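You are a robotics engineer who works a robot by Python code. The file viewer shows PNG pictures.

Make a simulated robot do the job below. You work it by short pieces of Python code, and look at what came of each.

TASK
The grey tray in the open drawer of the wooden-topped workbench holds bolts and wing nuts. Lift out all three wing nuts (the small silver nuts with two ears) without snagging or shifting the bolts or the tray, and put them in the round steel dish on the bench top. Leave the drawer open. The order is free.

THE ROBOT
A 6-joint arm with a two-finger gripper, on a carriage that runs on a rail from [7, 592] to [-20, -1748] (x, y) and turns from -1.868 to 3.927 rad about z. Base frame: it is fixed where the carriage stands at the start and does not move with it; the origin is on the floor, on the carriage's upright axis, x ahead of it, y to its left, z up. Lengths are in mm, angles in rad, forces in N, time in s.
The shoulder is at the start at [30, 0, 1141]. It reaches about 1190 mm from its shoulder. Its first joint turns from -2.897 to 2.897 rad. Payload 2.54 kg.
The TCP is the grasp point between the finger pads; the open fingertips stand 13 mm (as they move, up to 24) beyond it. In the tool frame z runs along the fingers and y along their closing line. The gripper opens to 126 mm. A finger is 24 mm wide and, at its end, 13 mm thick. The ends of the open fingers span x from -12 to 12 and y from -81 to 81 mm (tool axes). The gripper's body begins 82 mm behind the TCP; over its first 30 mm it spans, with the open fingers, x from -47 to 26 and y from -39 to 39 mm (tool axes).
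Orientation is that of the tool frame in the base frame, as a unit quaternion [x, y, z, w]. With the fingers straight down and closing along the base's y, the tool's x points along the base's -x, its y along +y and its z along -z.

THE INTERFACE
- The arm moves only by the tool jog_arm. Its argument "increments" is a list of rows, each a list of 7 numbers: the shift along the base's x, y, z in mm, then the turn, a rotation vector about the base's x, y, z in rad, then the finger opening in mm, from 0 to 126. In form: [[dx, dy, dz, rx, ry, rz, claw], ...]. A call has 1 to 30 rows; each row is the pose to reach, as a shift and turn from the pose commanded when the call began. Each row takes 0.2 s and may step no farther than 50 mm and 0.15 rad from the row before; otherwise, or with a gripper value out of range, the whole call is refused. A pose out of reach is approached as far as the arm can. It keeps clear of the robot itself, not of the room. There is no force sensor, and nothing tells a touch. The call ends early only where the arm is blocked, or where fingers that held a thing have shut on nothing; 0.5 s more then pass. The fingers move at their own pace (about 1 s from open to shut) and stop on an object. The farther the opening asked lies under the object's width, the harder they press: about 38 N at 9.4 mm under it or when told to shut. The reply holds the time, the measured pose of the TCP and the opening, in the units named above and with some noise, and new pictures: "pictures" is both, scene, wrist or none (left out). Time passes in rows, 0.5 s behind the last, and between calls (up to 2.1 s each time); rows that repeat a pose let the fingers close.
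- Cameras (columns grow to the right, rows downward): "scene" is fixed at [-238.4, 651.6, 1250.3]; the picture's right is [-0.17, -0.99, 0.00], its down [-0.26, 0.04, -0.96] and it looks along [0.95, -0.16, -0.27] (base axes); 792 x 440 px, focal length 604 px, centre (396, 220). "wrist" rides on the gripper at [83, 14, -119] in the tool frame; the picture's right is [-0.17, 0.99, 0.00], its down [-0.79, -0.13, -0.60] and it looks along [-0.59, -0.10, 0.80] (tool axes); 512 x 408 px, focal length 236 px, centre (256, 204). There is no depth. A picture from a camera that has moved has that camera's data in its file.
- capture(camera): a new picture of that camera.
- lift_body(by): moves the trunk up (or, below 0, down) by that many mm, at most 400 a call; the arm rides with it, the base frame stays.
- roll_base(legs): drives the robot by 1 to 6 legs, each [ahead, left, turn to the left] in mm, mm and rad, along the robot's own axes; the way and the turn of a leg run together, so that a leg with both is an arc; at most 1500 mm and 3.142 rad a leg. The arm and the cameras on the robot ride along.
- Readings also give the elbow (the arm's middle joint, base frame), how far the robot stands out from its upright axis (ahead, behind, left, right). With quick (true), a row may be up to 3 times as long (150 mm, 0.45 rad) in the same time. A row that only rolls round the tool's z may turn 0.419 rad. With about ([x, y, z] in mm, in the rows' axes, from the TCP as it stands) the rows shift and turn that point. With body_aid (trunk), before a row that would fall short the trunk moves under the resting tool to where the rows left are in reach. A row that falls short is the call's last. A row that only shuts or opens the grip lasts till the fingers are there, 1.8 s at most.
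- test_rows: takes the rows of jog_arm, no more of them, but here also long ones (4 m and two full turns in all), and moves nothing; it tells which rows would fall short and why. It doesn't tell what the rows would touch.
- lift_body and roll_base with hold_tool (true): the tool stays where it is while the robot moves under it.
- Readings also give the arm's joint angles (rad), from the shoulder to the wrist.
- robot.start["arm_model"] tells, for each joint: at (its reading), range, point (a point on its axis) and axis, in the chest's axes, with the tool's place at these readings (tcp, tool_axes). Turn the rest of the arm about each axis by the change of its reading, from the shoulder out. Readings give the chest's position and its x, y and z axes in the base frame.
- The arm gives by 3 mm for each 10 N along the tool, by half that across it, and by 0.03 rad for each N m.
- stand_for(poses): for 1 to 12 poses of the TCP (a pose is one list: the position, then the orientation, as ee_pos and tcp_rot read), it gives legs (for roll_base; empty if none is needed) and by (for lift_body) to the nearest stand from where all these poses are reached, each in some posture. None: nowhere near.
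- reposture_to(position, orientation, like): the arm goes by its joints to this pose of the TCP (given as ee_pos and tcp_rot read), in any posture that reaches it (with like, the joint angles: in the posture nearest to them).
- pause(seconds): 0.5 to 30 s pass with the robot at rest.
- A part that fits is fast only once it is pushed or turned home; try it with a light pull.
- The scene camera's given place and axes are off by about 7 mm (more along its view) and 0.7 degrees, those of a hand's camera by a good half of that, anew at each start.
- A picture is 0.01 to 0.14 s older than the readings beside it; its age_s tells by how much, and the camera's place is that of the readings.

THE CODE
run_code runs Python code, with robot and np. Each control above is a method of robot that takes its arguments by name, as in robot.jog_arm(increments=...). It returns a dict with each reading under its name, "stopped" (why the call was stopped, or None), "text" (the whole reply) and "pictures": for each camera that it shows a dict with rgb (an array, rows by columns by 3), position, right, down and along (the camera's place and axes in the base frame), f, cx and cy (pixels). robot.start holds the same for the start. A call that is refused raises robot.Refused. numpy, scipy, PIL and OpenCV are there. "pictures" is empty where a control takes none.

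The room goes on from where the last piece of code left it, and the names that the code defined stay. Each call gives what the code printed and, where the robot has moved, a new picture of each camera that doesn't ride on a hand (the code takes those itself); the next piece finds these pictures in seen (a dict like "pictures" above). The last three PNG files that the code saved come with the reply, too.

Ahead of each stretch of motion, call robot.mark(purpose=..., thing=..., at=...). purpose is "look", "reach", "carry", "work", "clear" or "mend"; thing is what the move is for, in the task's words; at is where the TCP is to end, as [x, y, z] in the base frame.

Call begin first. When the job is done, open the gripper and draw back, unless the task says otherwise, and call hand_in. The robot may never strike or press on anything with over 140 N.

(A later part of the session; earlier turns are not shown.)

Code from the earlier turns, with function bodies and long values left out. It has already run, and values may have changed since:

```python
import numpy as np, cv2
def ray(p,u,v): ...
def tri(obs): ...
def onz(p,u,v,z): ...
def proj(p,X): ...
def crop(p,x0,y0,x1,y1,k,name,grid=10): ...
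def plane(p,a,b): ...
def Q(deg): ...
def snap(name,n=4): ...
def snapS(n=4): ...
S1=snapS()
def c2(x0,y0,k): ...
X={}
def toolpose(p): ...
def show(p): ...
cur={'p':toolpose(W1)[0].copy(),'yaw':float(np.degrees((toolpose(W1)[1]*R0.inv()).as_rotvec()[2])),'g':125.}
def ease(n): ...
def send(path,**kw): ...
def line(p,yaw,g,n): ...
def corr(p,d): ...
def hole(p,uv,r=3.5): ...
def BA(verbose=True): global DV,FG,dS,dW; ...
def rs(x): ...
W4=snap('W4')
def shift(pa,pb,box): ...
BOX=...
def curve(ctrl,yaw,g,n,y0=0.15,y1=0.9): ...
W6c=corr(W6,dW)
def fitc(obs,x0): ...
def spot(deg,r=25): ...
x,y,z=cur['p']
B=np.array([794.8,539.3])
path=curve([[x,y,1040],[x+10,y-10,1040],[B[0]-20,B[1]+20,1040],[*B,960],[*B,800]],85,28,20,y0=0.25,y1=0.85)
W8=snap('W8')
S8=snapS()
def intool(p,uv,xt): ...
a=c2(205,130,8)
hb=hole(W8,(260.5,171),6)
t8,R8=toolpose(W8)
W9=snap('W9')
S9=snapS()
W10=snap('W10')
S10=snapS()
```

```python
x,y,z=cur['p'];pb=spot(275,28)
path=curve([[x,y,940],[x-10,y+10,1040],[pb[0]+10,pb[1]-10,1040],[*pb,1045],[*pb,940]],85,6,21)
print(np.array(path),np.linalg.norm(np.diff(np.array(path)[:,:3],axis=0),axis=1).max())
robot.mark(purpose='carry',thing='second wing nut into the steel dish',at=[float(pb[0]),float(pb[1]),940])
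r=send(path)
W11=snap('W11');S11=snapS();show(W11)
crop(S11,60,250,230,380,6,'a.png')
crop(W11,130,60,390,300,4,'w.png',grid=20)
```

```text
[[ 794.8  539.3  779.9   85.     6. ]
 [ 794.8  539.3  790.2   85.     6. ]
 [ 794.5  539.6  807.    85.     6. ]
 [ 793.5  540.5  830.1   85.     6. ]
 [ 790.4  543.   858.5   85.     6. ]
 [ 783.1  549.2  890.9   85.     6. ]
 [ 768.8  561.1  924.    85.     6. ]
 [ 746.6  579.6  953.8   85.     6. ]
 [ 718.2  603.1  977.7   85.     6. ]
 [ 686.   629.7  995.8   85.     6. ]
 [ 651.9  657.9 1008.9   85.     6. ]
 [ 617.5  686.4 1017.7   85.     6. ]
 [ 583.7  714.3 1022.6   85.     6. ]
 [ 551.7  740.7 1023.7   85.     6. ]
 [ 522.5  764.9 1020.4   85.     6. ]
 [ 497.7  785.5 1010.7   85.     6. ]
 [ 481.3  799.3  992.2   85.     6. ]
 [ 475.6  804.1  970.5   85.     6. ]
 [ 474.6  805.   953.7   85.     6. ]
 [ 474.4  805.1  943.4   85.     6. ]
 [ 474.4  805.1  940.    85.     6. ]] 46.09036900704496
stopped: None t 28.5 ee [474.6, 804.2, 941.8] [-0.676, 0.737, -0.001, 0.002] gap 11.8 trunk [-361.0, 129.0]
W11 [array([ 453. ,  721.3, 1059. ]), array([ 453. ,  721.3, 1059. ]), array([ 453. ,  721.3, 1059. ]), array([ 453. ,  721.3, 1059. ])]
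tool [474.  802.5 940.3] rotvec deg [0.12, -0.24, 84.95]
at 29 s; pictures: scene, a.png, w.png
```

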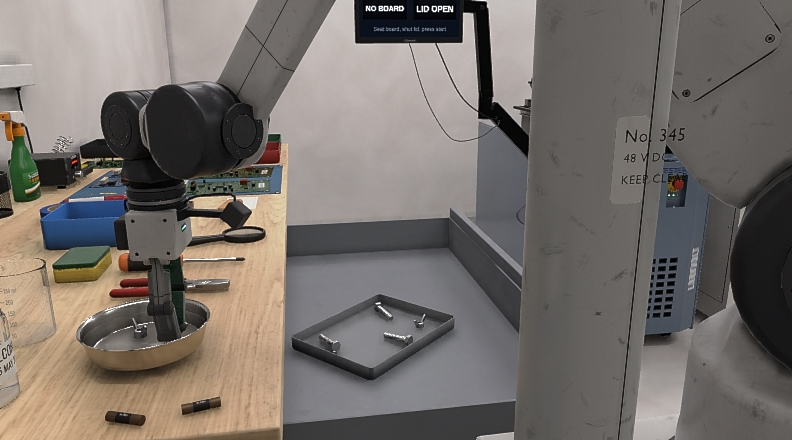

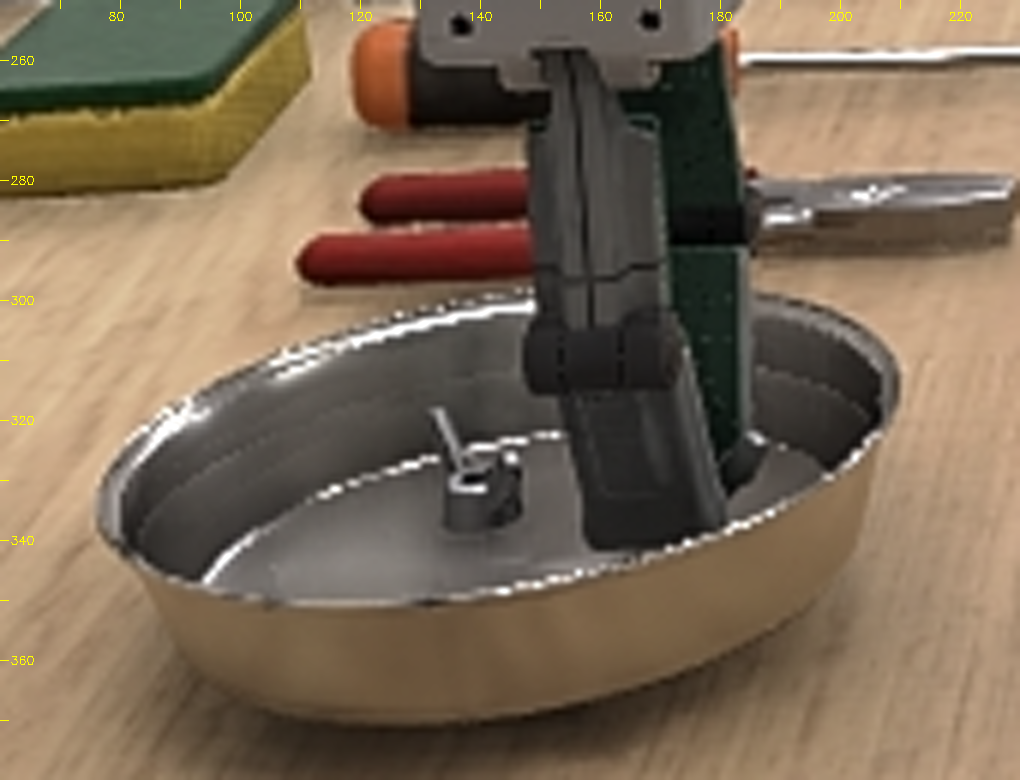

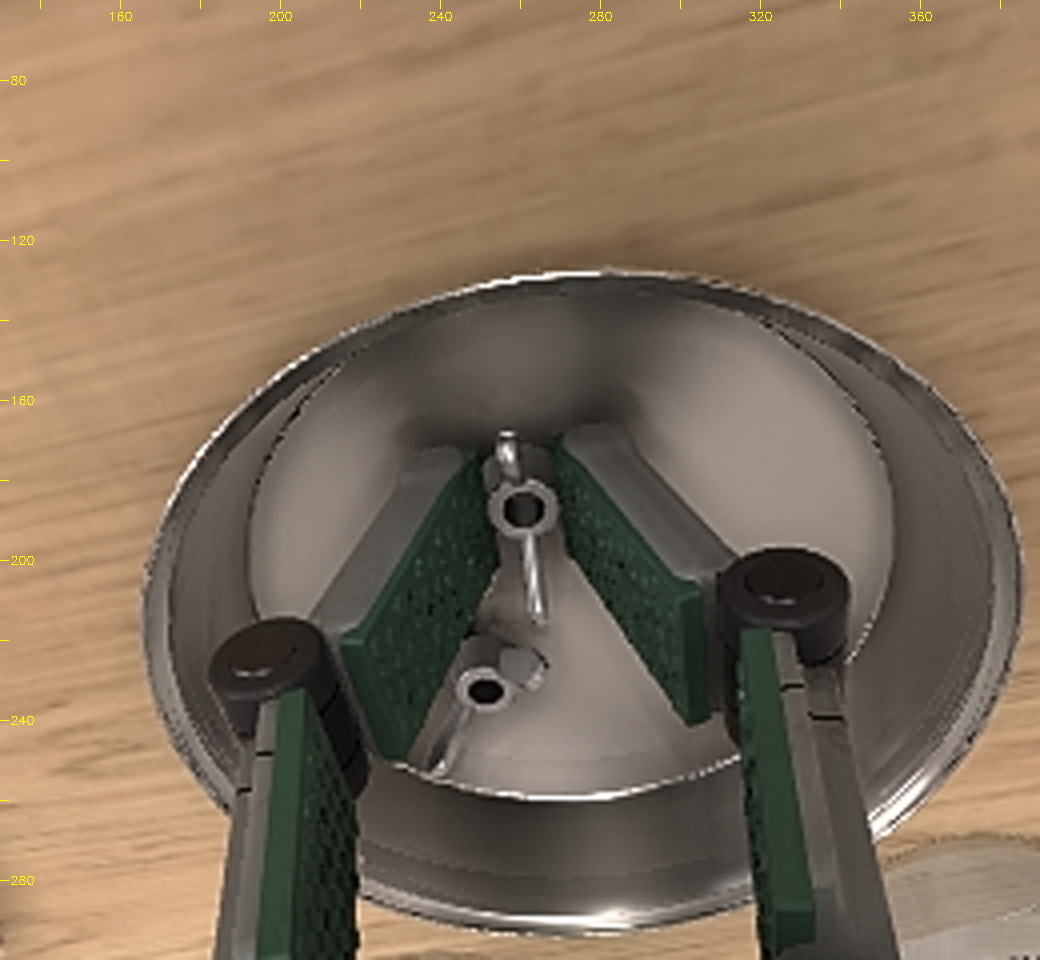

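```python
robot.mark(purpose='clear',thing='second wing nut',at=[float(v) for v in cur['p']])
r=send([np.r_[cur['p'],85,28]])
x,y,z=cur['p'];C=np.array([790.2,425.0])
path=curve([[x,y,1050],[x+10,y-10,1040],[C[0]-30,C[1]+35,1020],[*C,940],[*C,800]],132.3,28,22,y0=0.25,y1=0.85)
print(np.array(path),np.linalg.norm(np.diff(np.array(path)[:,:3],axis=0),axis=1).max())
robot.mark(purpose='reach',thing='third wing nut',at=[790,425,776])
r=send(path)
W12=snap('W12');S12=snapS();show(W12)
uv=proj(corr(W12,dW),X['C']);hc=hole(W12,uv,6);print(uv,hc,'rel',onz(corr(W12,dW),*hc,756.7)-toolpose(W12)[0])
crop(W12,0,0,512,408,2,'b.png',grid=20)
crop(W12,205,120,325,240,8,'w.png')
crop(S12,390,270,450,345,12,'a.png')
```

```text
stopped: None t 29.1 ee [474.6, 804.2, 941.5] [-0.676, 0.737, -0.001, 0.002] gap 26.9 trunk [-361.0, 129.0]
[[ 474.4  805.1  943.4   85.    28. ]
 [ 474.5  805.   953.3   85.    28. ]
 [ 475.4  804.   969.7   85.    28. ]
 [ 479.8  798.9  991.    85.    28. ]
 [ 493.1  783.  1009.5   85.    28. ]
 [ 513.5  758.6 1018.6   86.    28. ]
 [ 537.4  729.8 1021.7   88.4   28. ]
 [ 563.7  698.1 1020.8   91.5   28. ]
 [ 591.7  664.3 1017.    95.1   28. ]
 [ 620.7  629.3 1010.5   99.2   28. ]
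 [ 650.   593.9 1001.4  103.6   28. ]
 [ 679.   559.   989.6  108.2   28. ]
 [ 706.7  525.6  974.8  112.8   28. ]
 [ 732.2  494.8  956.3  117.2   28. ]
 [ 754.2  468.2  933.8  121.4   28. ]
 [ 771.2  447.8  907.3  125.1   28. ]
 [ 782.   434.8  878.8  128.3   28. ]
 [ 787.3  428.4  852.   130.9   28. ]
 [ 789.4  425.9  829.7  132.3   28. ]
 [ 790.1  425.2  813.3  132.3   28. ]
 [ 790.2  425.   803.4  132.3   28. ]
 [ 790.2  425.   800.   132.3   28. ]] 46.8610545886336
stopped: None t 34.0 ee [790.3, 424.5, 799.8] [0.915, -0.403, -0.001, -0.001] gap 26.9 trunk [-361.0, 129.0]
W12 [array([836.4, 353.6, 919.7]), array([836.4, 353.6, 919.7]), array([836.4, 353.6, 919.7]), array([836.4, 353.6, 919.7])]
tool [790.5 423.5 800.8] rotvec deg [0.2, 0.07, 132.46]
[259.5 171.8] (261.22010924521567, 170.22163760101014) rel [ -1.   -0.1 -44.1]
at 34 s; pictures: scene, b.png, w.png, a.png
```

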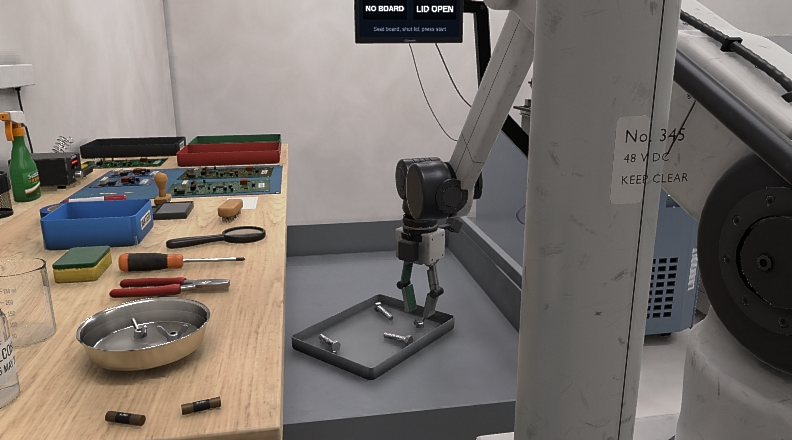

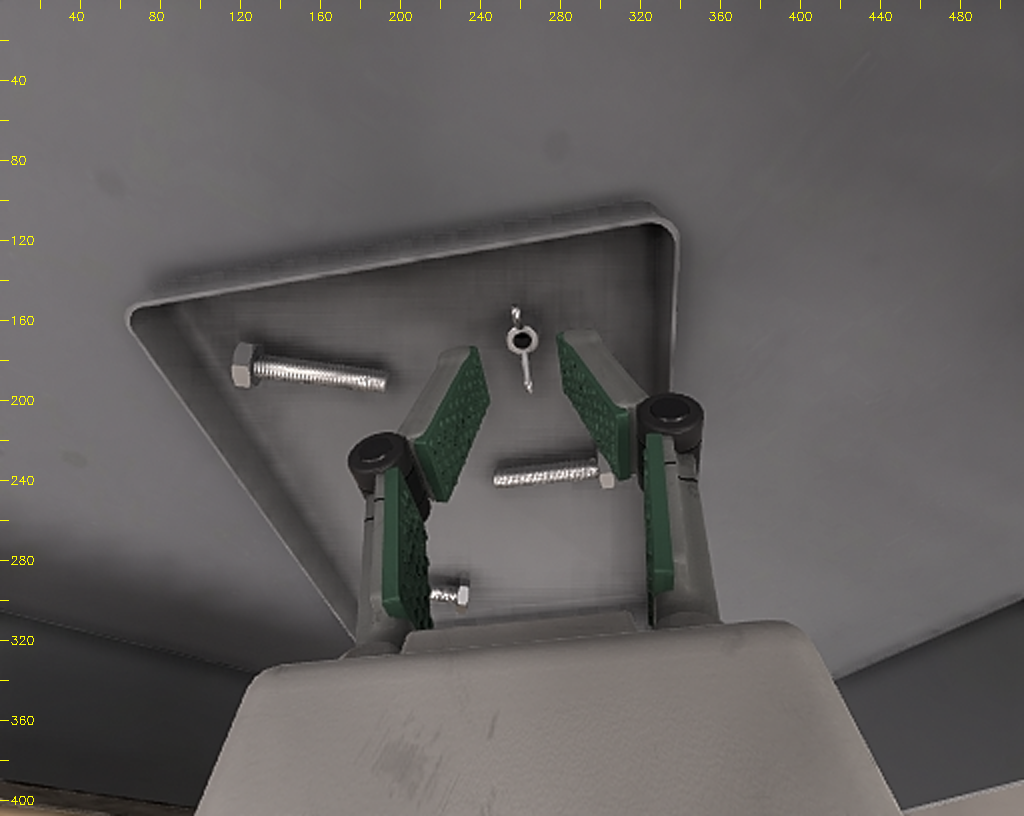

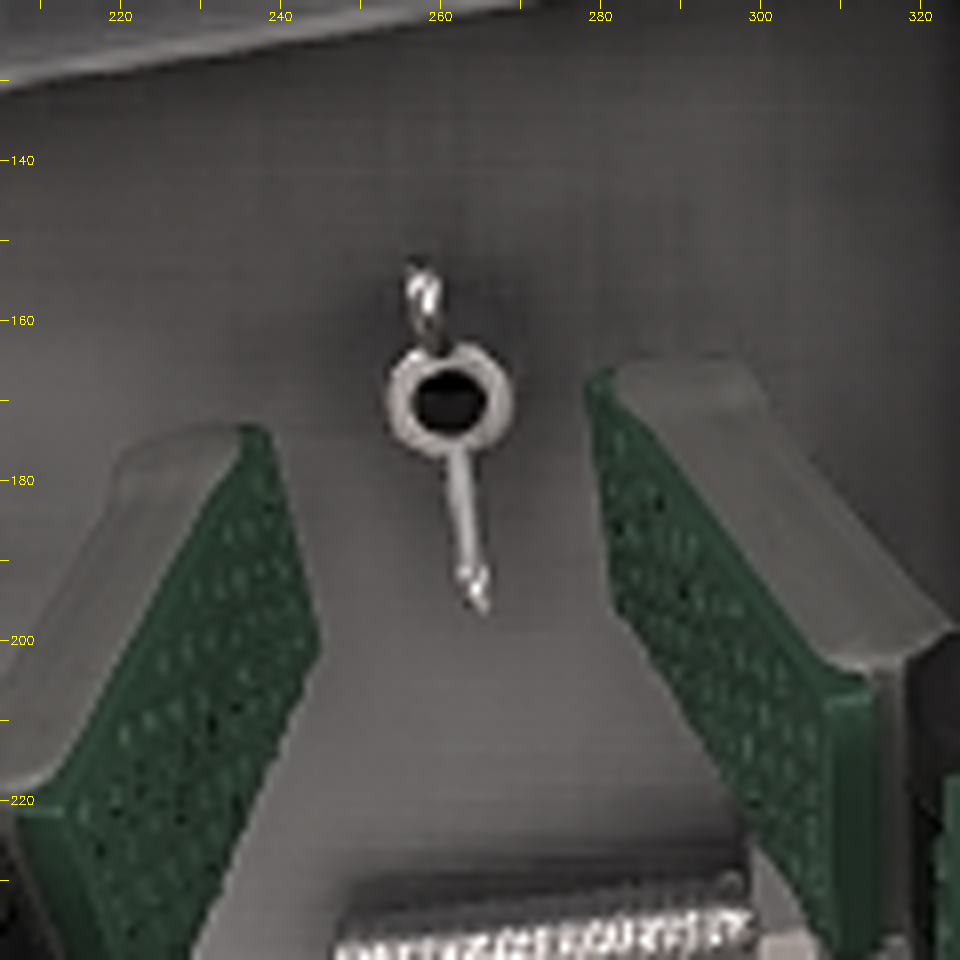

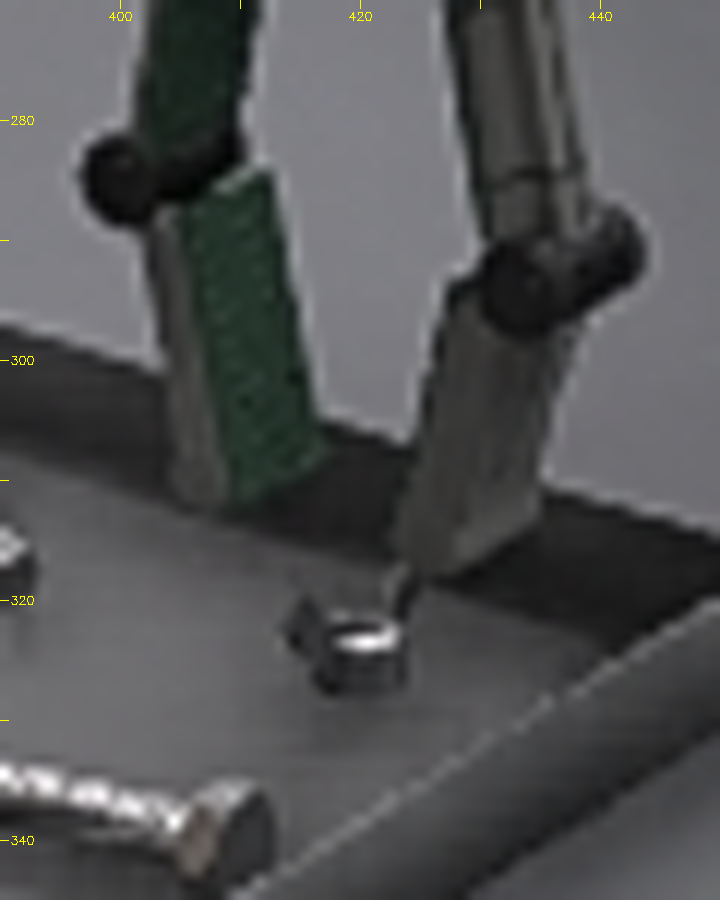

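```python
r=send(line([789.5,424.8,776.0],132.3,28,3))
W13=snap('W13',1);show(W13);zt=0.5*(toolpose(W13)[0][2]+r['ee_pos'][2]);print(zt,hole(W13,(261,187),6))
if 774.9<zt<777.3:
    r=send([np.r_[cur['p'],132.3,6]])
W14=snap('W14');S14=snapS();show(W14)
for k,bx in BOX.items(): print(k,shift(S1,S14,bx))
crop(W14,205,130,325,250,8,'w.png')
crop(S14,285,285,465,385,7,'a.png')
crop(S14,60,270,230,380,6,'b.png')
```

```text
stopped: None t 35.0 ee [791.2, 425.1, 779.4] [0.915, -0.403, -0.001, -0.001] gap 26.9 trunk [-361.0, 129.0]
W13 [array([837.3, 353.9, 895.7])]
tool [791.3 423.9 776.9] rotvec deg [0.3, 0.07, 132.41]
778.1708733743807 (262.2804925903486, 186.34416510859364)
W14 [array([837.3, 353.9, 895.7]), array([837.3, 353.9, 895.7]), array([837.3, 353.9, 895.7]), array([837.3, 353.9, 895.7])]
tool [791.3 423.9 776.9] rotvec deg [0.3, 0.07, 132.41]
near (array([-0.4, -0.1]), array([0.5, 0.5, 0. ]), 0.98)
right (array([0.2, 0. ]), array([-0.1, -0.5,  0. ]), 0.96)
C (array([0.1, 0. ]), array([-0. , -0.2,  0. ]), 0.7)
b2 (array([0., 0.]), array([0., 0., 0.]), 0.87)
b1 (array([ 0.2, -0.4]), array([ 1.4, -0.5,  0. ]), 0.9)
at 35 s; pictures: scene, w.png, a.png, b.png
```

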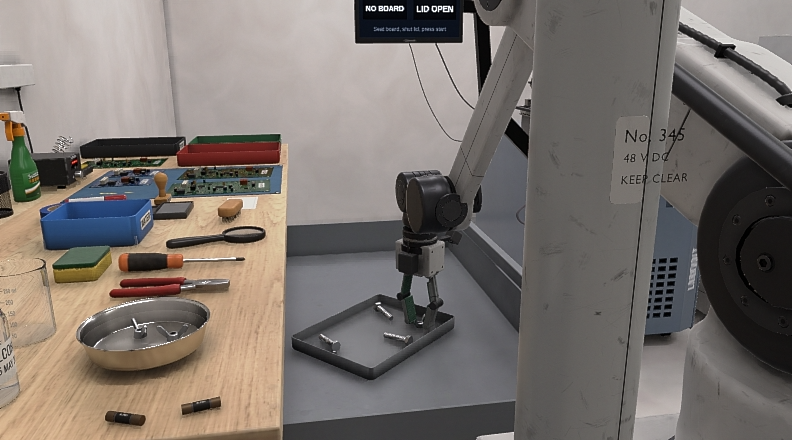

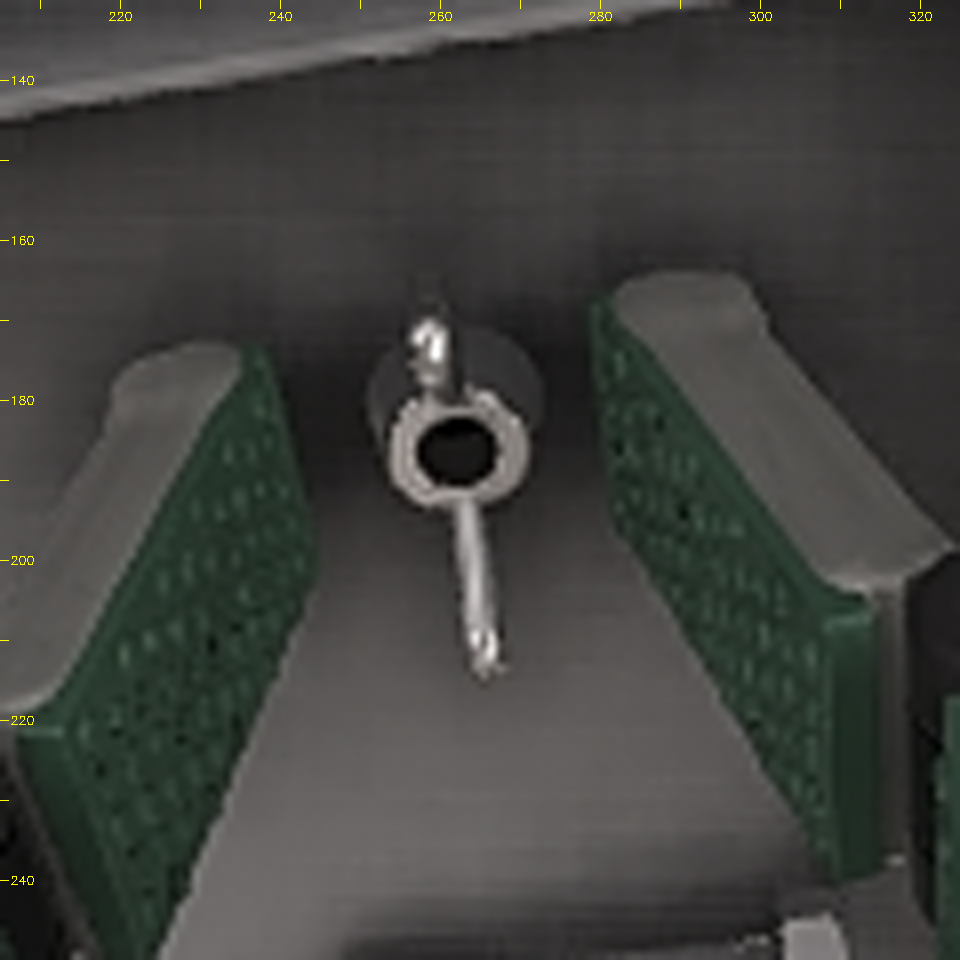

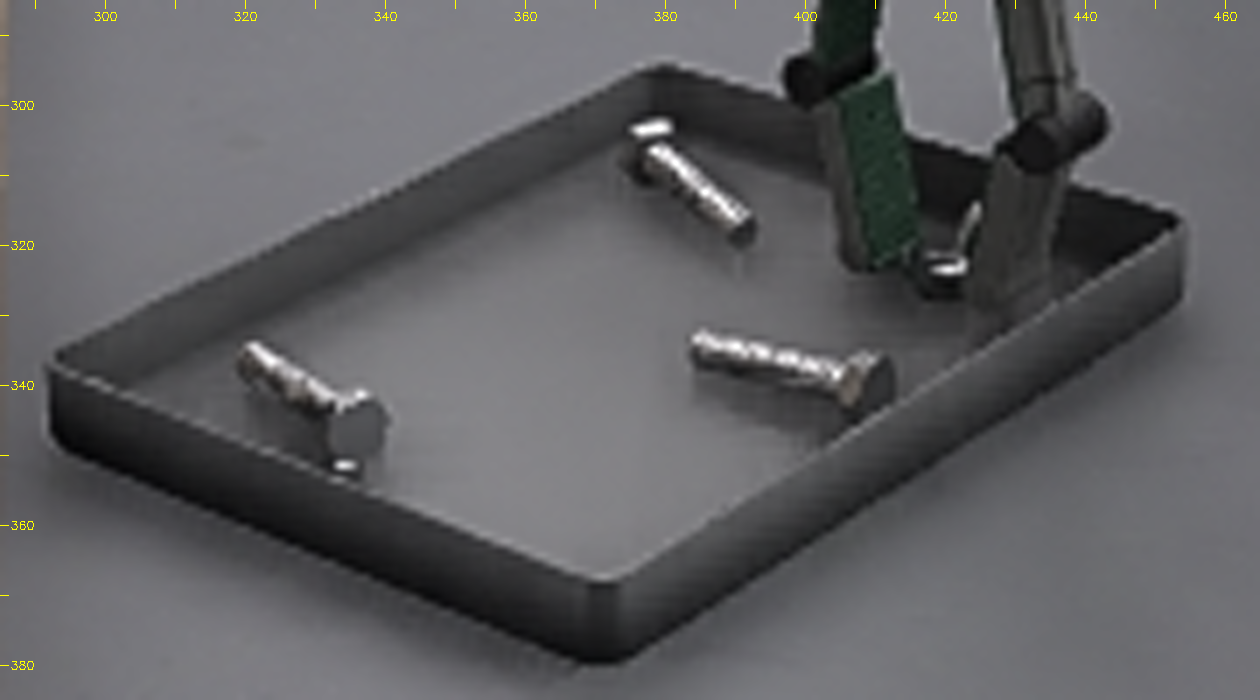

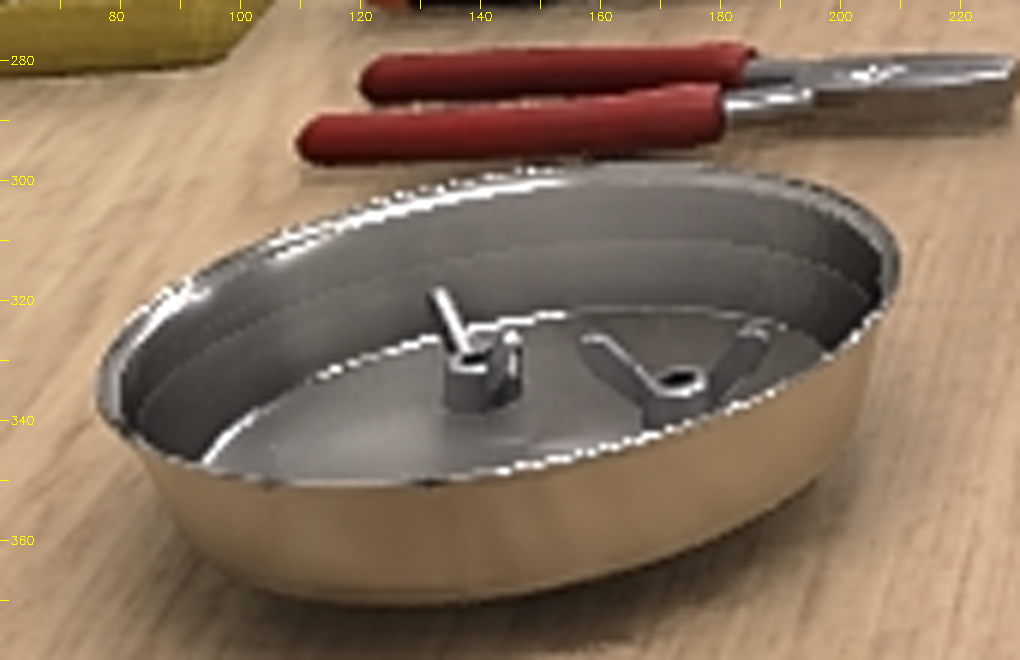

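```python
r=send([np.r_[789.2,424.5,775.3,132.3,28],np.r_[789.2,424.5,775.3,132.3,6]])
W15=snap('W15');S15=snapS();show(W15);print(hole(W15,(261,187),6))
for k,bx in BOX.items(): print(k,shift(S1,S15,bx))
crop(W15,205,130,325,250,8,'w.png')
crop(S15,285,285,465,385,7,'a.png')
crop(W11,0,0,512,408,2,'b.png',grid=20)
a=c2(0,0,2.5)
for q in [(1052,380),(1100,290),(1110,445)]: print('bottle foot',onz(W6c,*a(*q),900))
for q in [(860,590),(930,580)]: print('beaker foot',onz(W6c,*a(*q),900))
```

```text
stopped: None t 36.3 ee [791.3, 423.3, 776.6] [0.915, -0.404, -0.001, -0.001] gap 11.6 trunk [-361.0, 129.0]
W15 [array([837.1, 351.9, 894.3]), array([837.1, 351.9, 894.3]), array([837.1, 351.9, 894.3]), array([837.1, 351.9, 894.3])]
tool [791.1 422.  775.6] rotvec deg [0.35, 0.04, 132.42]
(261.20313559019996, 188.12380673959038)
near (array([-0.4, -0.1]), array([0.5, 0.5, 0. ]), 0.98)
right (array([0.2, 0. ]), array([-0.1, -0.5,  0. ]), 0.96)
C (array([-2.5,  0.2]), array([-0.2,  4.9,  0. ]), 0.38)
b2 (array([0., 0.]), array([0., 0., 0.]), 0.88)
b1 (array([ 0.2, -0.4]), array([ 1.4, -0.5,  0. ]), 0.9)
bottle foot [414.9 961.9 900. ]
bottle foot [384.2 948.6 900. ]
bottle foot [ 423.4 1006.9  900. ]
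beaker foot [535.2 970.9 900. ]
beaker foot [514.2 996.6 900. ]
at 36 s; pictures: scene, w.png, a.png, b.png
```

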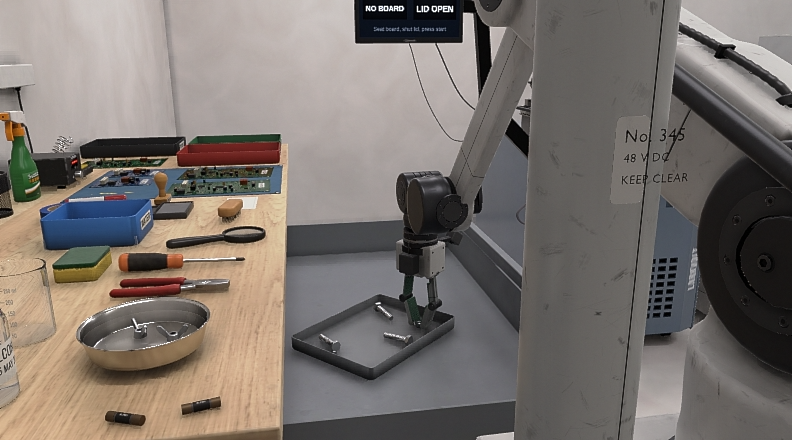

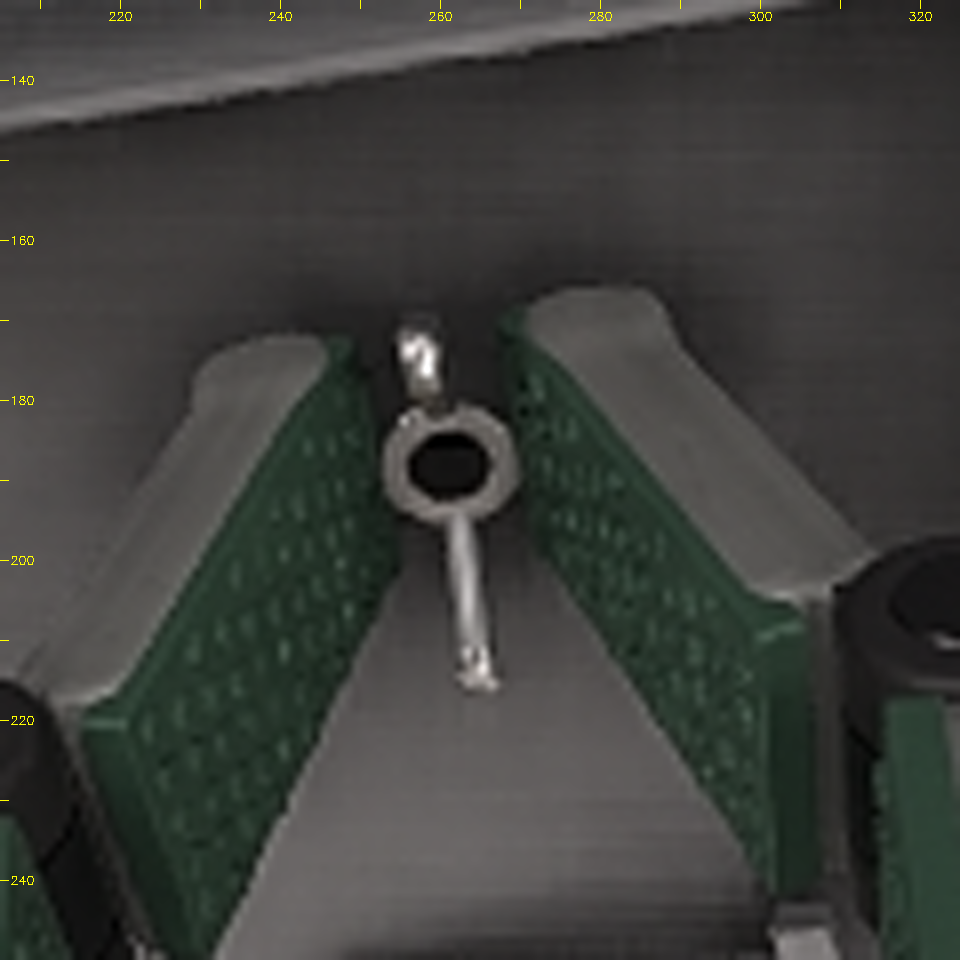

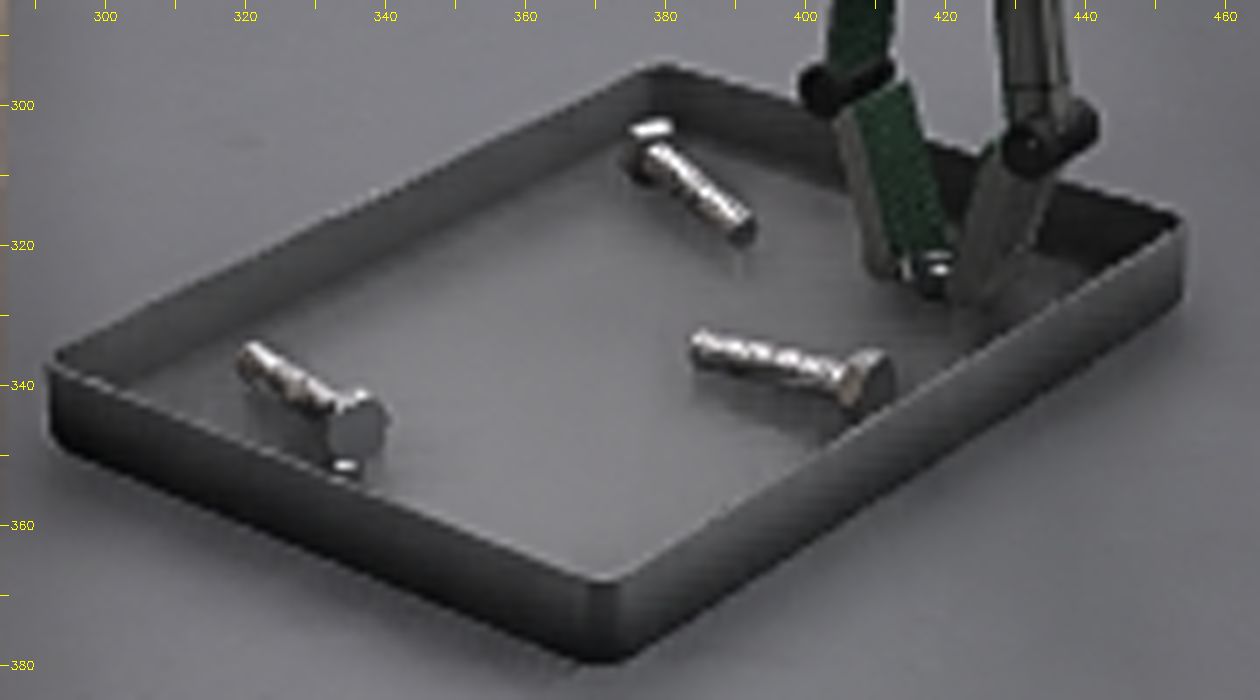

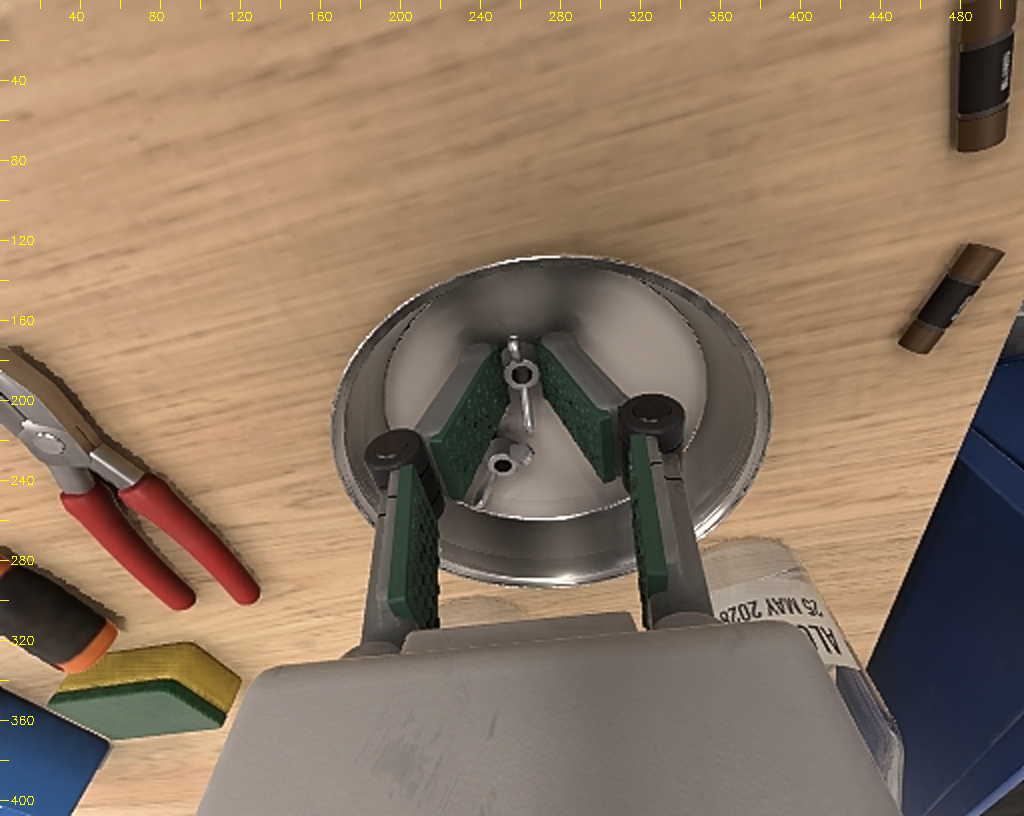

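```python
x,y,z=cur['p'];pc=np.array([446.,843.5])
path=curve([[x,y,930],[x-20,y+25,1030],[pc[0]+10,pc[1]-10,1040],[*pc,1055],[*pc,939.5]],132.3,6,25)
print(np.array(path)[[0,1,2,3,4,10,12,14,-6,-5,-4,-3,-2,-1]],np.linalg.norm(np.diff(np.array(path)[:,:3],axis=0),axis=1).max())
robot.mark(purpose='carry',thing='third wing nut into the steel dish',at=[446,843.5,939.5])
r=send(path)
W16=snap('W16');S16=snapS();show(W16)
crop(S16,60,250,230,380,6,'a.png')
crop(W16,110,20,410,300,3.5,'w.png',grid=20)
```

```text
[[ 789.2  424.5  778.2  132.3    6. ]
 [ 789.1  424.6  786.7  132.3    6. ]
 [ 788.9  424.9  800.8  132.3    6. ]
 [ 787.9  426.1  820.1  132.3    6. ]
 [ 785.3  429.3  844.1  132.3    6. ]
 [ 682.2  555.9  984.3  132.3    6. ]
 [ 626.6  623.8 1007.   132.3    6. ]
 [ 570.7  692.2 1020.3  132.3    6. ]
 [ 458.   829.2 1003.6  132.3    6. ]
 [ 449.1  839.8  983.9  132.3    6. ]
 [ 446.6  842.9  964.9  132.3    6. ]
 [ 446.1  843.4  950.9  132.3    6. ]
 [ 446.   843.5  942.4  132.3    6. ]
 [ 446.   843.5  939.5  132.3    6. ]] 45.54660964102679
stopped: None t 41.8 ee [447.3, 843.0, 938.6] [0.915, -0.403, -0.001, -0.001] gap 11.6 trunk [-361.0, 129.0]
W16 [array([ 494.8,  771.6, 1057.9]), array([ 494.8,  771.6, 1057.9]), array([ 494.8,  771.6, 1057.9]), array([ 494.8,  771.6, 1057.9])]
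tool [449.1 841.7 939.1] rotvec deg [0.17, -0.04, 132.4]
at 42 s; pictures: scene, a.png, w.png
```

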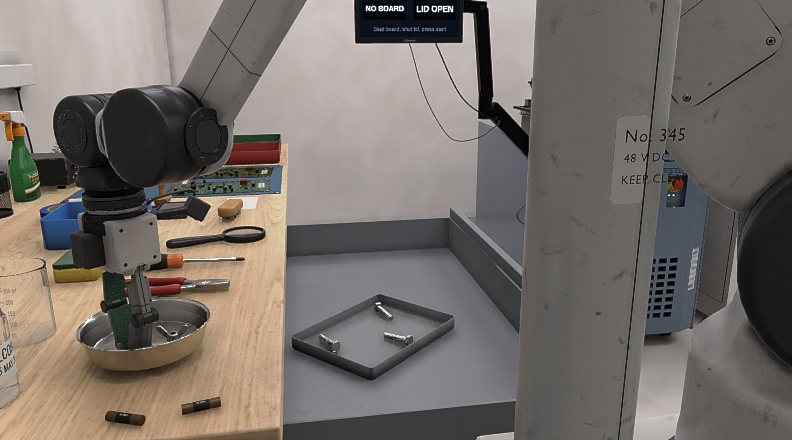

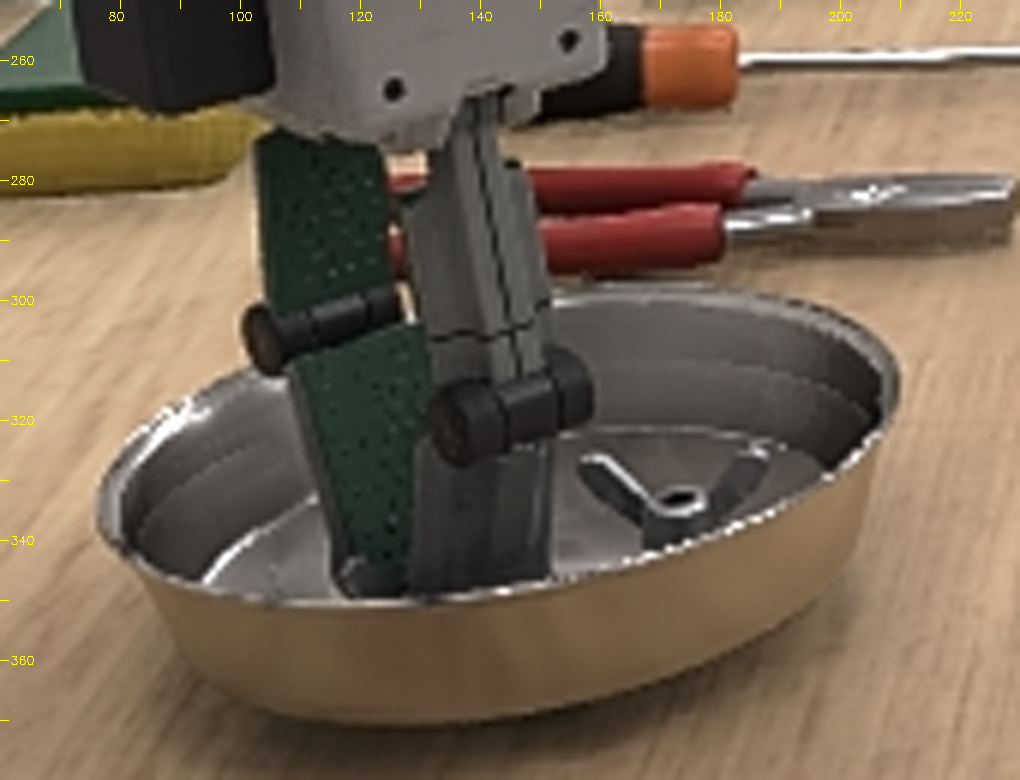

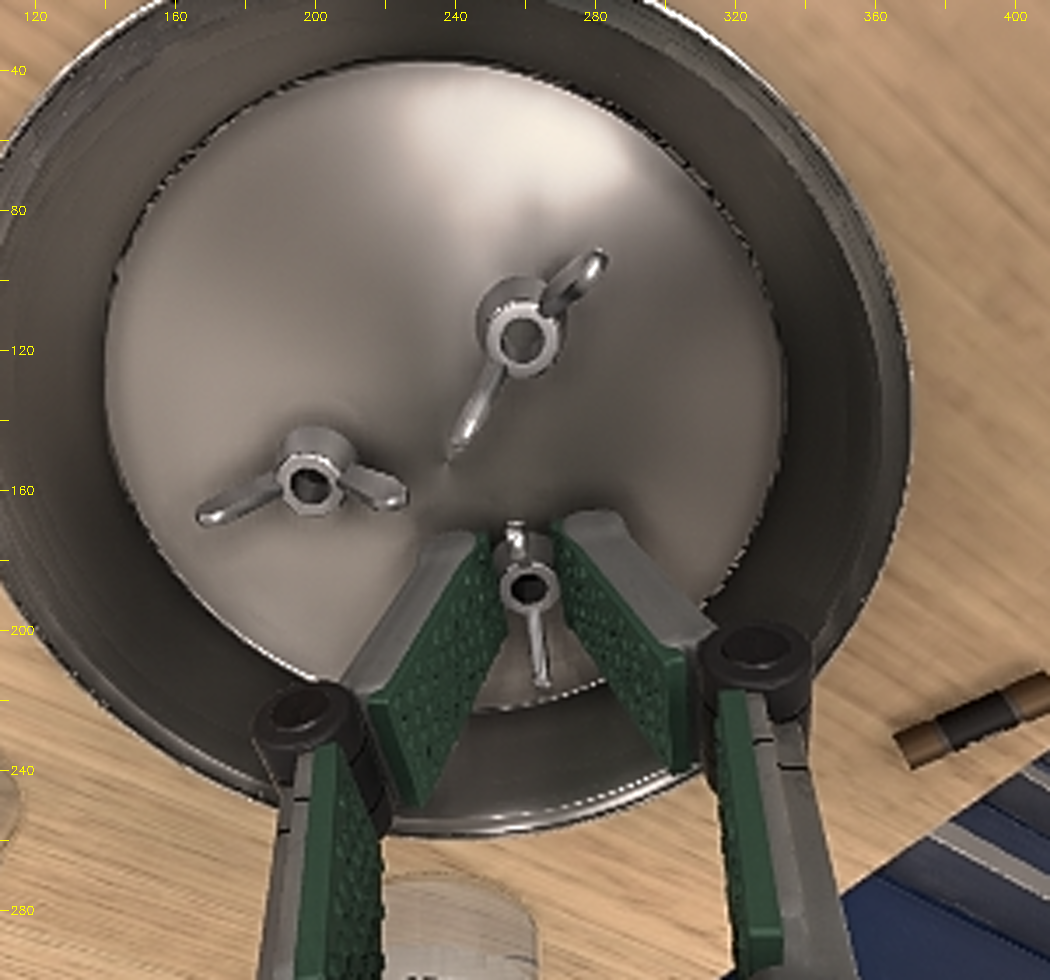

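```python
robot.mark(purpose='clear',thing='third wing nut',at=[455,780,1100])
x,y,z=cur['p']
path=curve([[x,y,1040],[455,780,1100]],132.3,26,8)
for q in path: q[4]=26 if q[2]<1020 else min(120,26+(q[2]-1020)*1.3)
r=send([np.r_[cur['p'],132.3,26]]+path)
W17=snap('W17');S17=snapS();show(W17)
BOX2=dict(BOX);BOX2.pop('C');BOX2.update(b3=(372,300,395,322),left=(289,330,310,353),dish=(180,295,214,318),bottle=(11,360,25,405),beaker=(20,255,58,345),drawer=(435,200,475,250))
for k,bx in BOX2.items(): print(k,shift(S1,S17,bx))
crop(S17,60,270,230,380,6,'a.png')
crop(W17,0,0,512,408,2,'w.png',grid=20)
crop(np.vstack([S1['rgb'][285:385,285:465],S17['rgb'][285:385,285:465]]),0,0,180,200,5,'b.png',grid=0)
```

```text
stopped: None t 44.1 ee [450.0, 831.3, 1017.6] [0.915, -0.403, -0.001, -0.001] gap 33.5 trunk [-361.0, 129.0]
W17 [array([ 497. ,  760.4, 1135.1]), array([ 497. ,  760.4, 1135.1]), array([ 497. ,  760.4, 1135.1]), array([ 497. ,  760.4, 1135.1])]
tool [ 451.1  830.5 1016.3] rotvec deg [0.3, 0.06, 132.36]
near (array([-0.4, -0.1]), array([0.5, 0.5, 0. ]), 0.98)
right (array([0.1, 0. ]), array([-0. , -0.2,  0. ]), 0.99)
b2 (array([ 0. , -0.1]), array([ 0.5, -0.1,  0. ]), 0.97)
b1 (array([ 0.2, -0.5]), array([ 1.8, -0.6,  0. ]), 0.92)
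b3 (array([ 0.5, -0.1]), array([ 0.4, -1.1,  0. ]), 0.97)
left (array([ 0.1, -0.2]), array([ 0.9, -0.2,  0. ]), 0.99)
dish (array([0., 0.]), array([0., 0., 0.]), 1.0)
bottle (array([0., 0.]), array([0., 0., 0.]), 0.92)
beaker (array([0., 0.]), array([0., 0., 0.]), 1.0)
drawer (array([0., 0.]), array([0., 0., 0.]), 1.0)
at 44 s; pictures: scene, a.png, w.png, b.png
```

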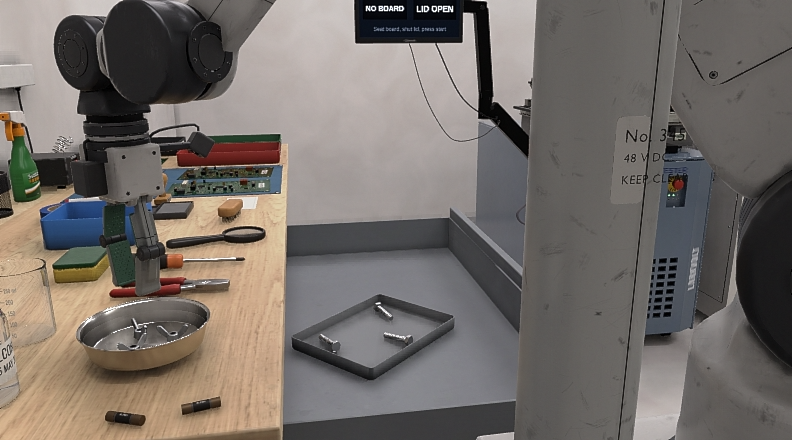

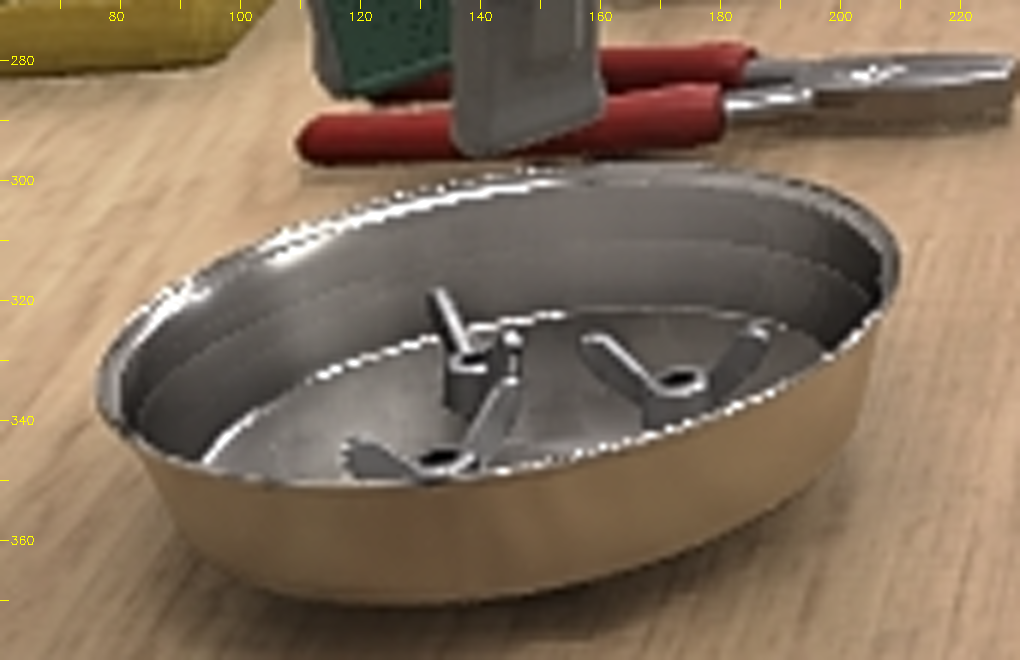

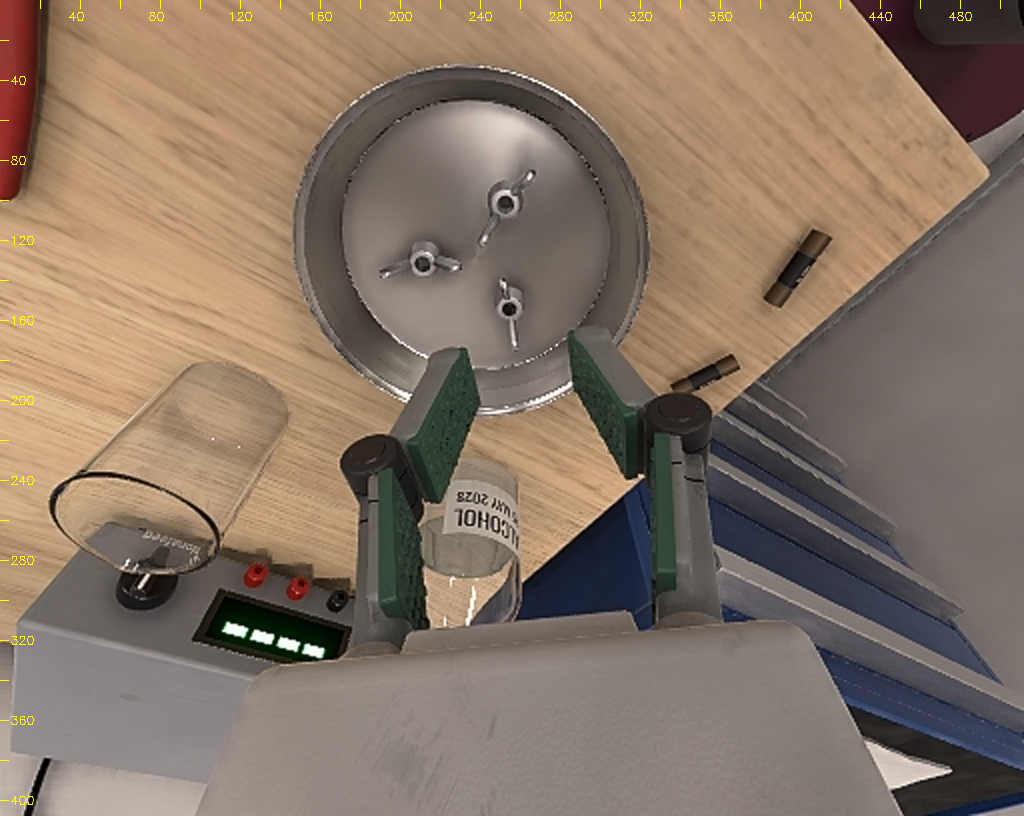

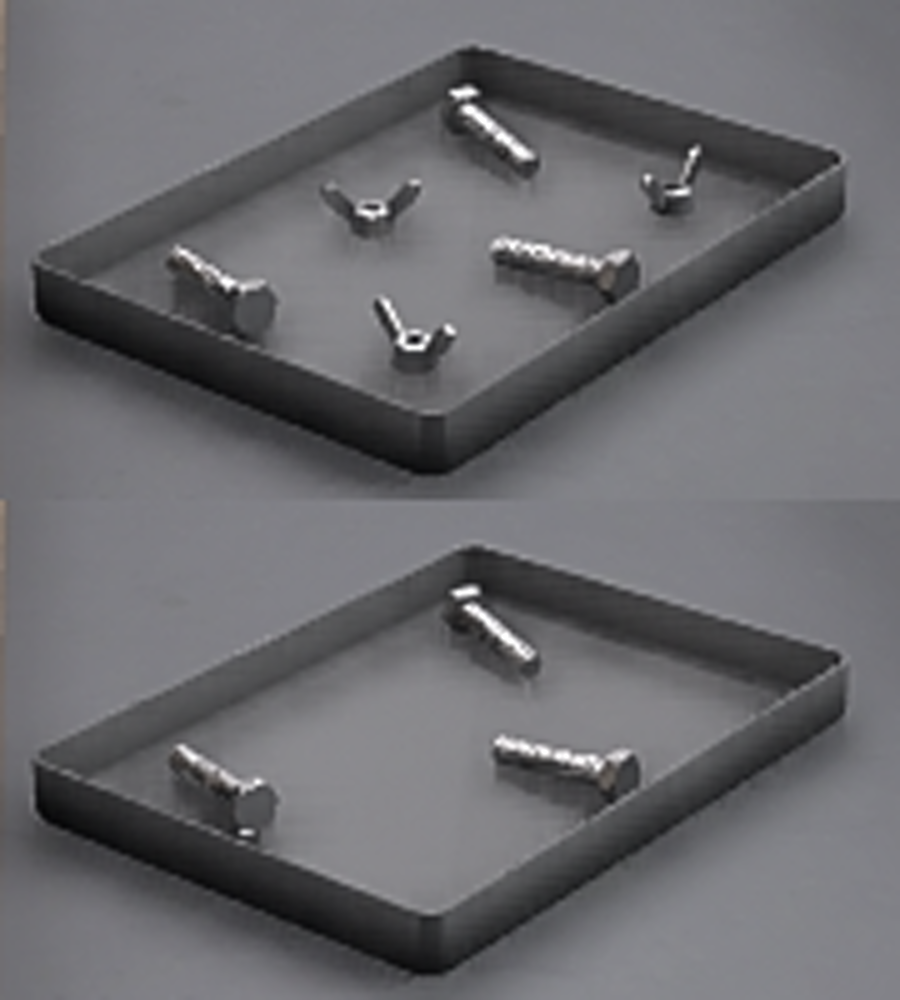

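```python
print(r['text']);print(np.array(path))
print(robot.test_rows(increments=[[5,-50,83,0,0,0,120]])['text'])
```

```text
t: 44.1
ee_pos: [450.0, 831.3, 1017.6]
tcp_rot: [0.915, -0.403, -0.001, -0.001]
finger_gap: 33.5
joint angles: [-0.874, 0.557, 0.0, 2.278, 0.002, 1.571, -1.435]
elbow: [183.7, 511.9, 1521.4]
out of reach, approached as far as the arm can: row 5 (row 5: the arm would meet the robot's body; short by 11.0 mm and 0.0 rad)
joints allow a turn about the tool's z of: [4.363, -1.571]
trunk travel left (down, up): [-361.0, 129.0]
robot x, y, heading: [1.8, 332.1, 0.005]
stands out: [514.0, 238.0, 553.0, 2311.0]
chest position: [4.5, 331.0, 1140.5]
chest axes: [[1.0, 0.0016, 0.0], [-0.0016, 1.0, 0.0], [0.0, 0.0, 1.0]]
[[ 446.   843.4  946.3  132.3   26. ]
 [ 446.2  842.4  965.5  132.3   26. ]
 [ 446.7  838.2  994.1  132.3   26. ]
 [ 448.1  828.8 1026.8  132.3   34.8]
 [ 450.2  814.1 1057.4  132.3   74.7]
 [ 452.5  797.7 1081.   132.3  105.3]
 [ 454.3  784.8 1095.3  132.3  120. ]
 [ 455.   780.  1100.   132.3  120. ]]
would fall short: row 1 (row 1: the arm would meet the robot's body; short by 98.0 mm and 0.0 rad; another posture of the arm reaches the last pose; with body_aid the robot looks for a place from which the rows are in reach)
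at 44 s; pictures: scene
```

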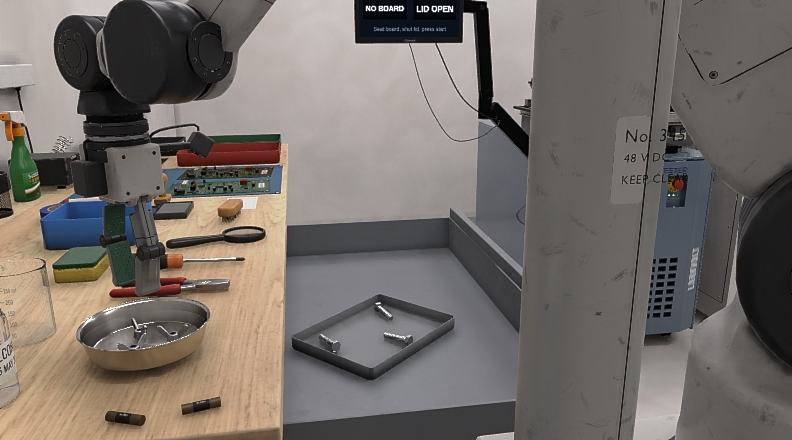

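```python
cur.update(p=np.array([450.,831.,1017.]),g=34.)
for end in ([560,730,1090],[600,700,1090],[580,740,1070]):
    path=line(end,132.3,120,7)
    rows=[[*map(float,q[:3]-cur['p']),0,0,0,float(q[4])] for q in path]
    print(end,robot.test_rows(increments=rows)['text'])
```

```text
[560, 730, 1090] every row is in reach
[600, 700, 1090] every row is in reach
[580, 740, 1070] every row is in reach
at 44 s; pictures: scene
```

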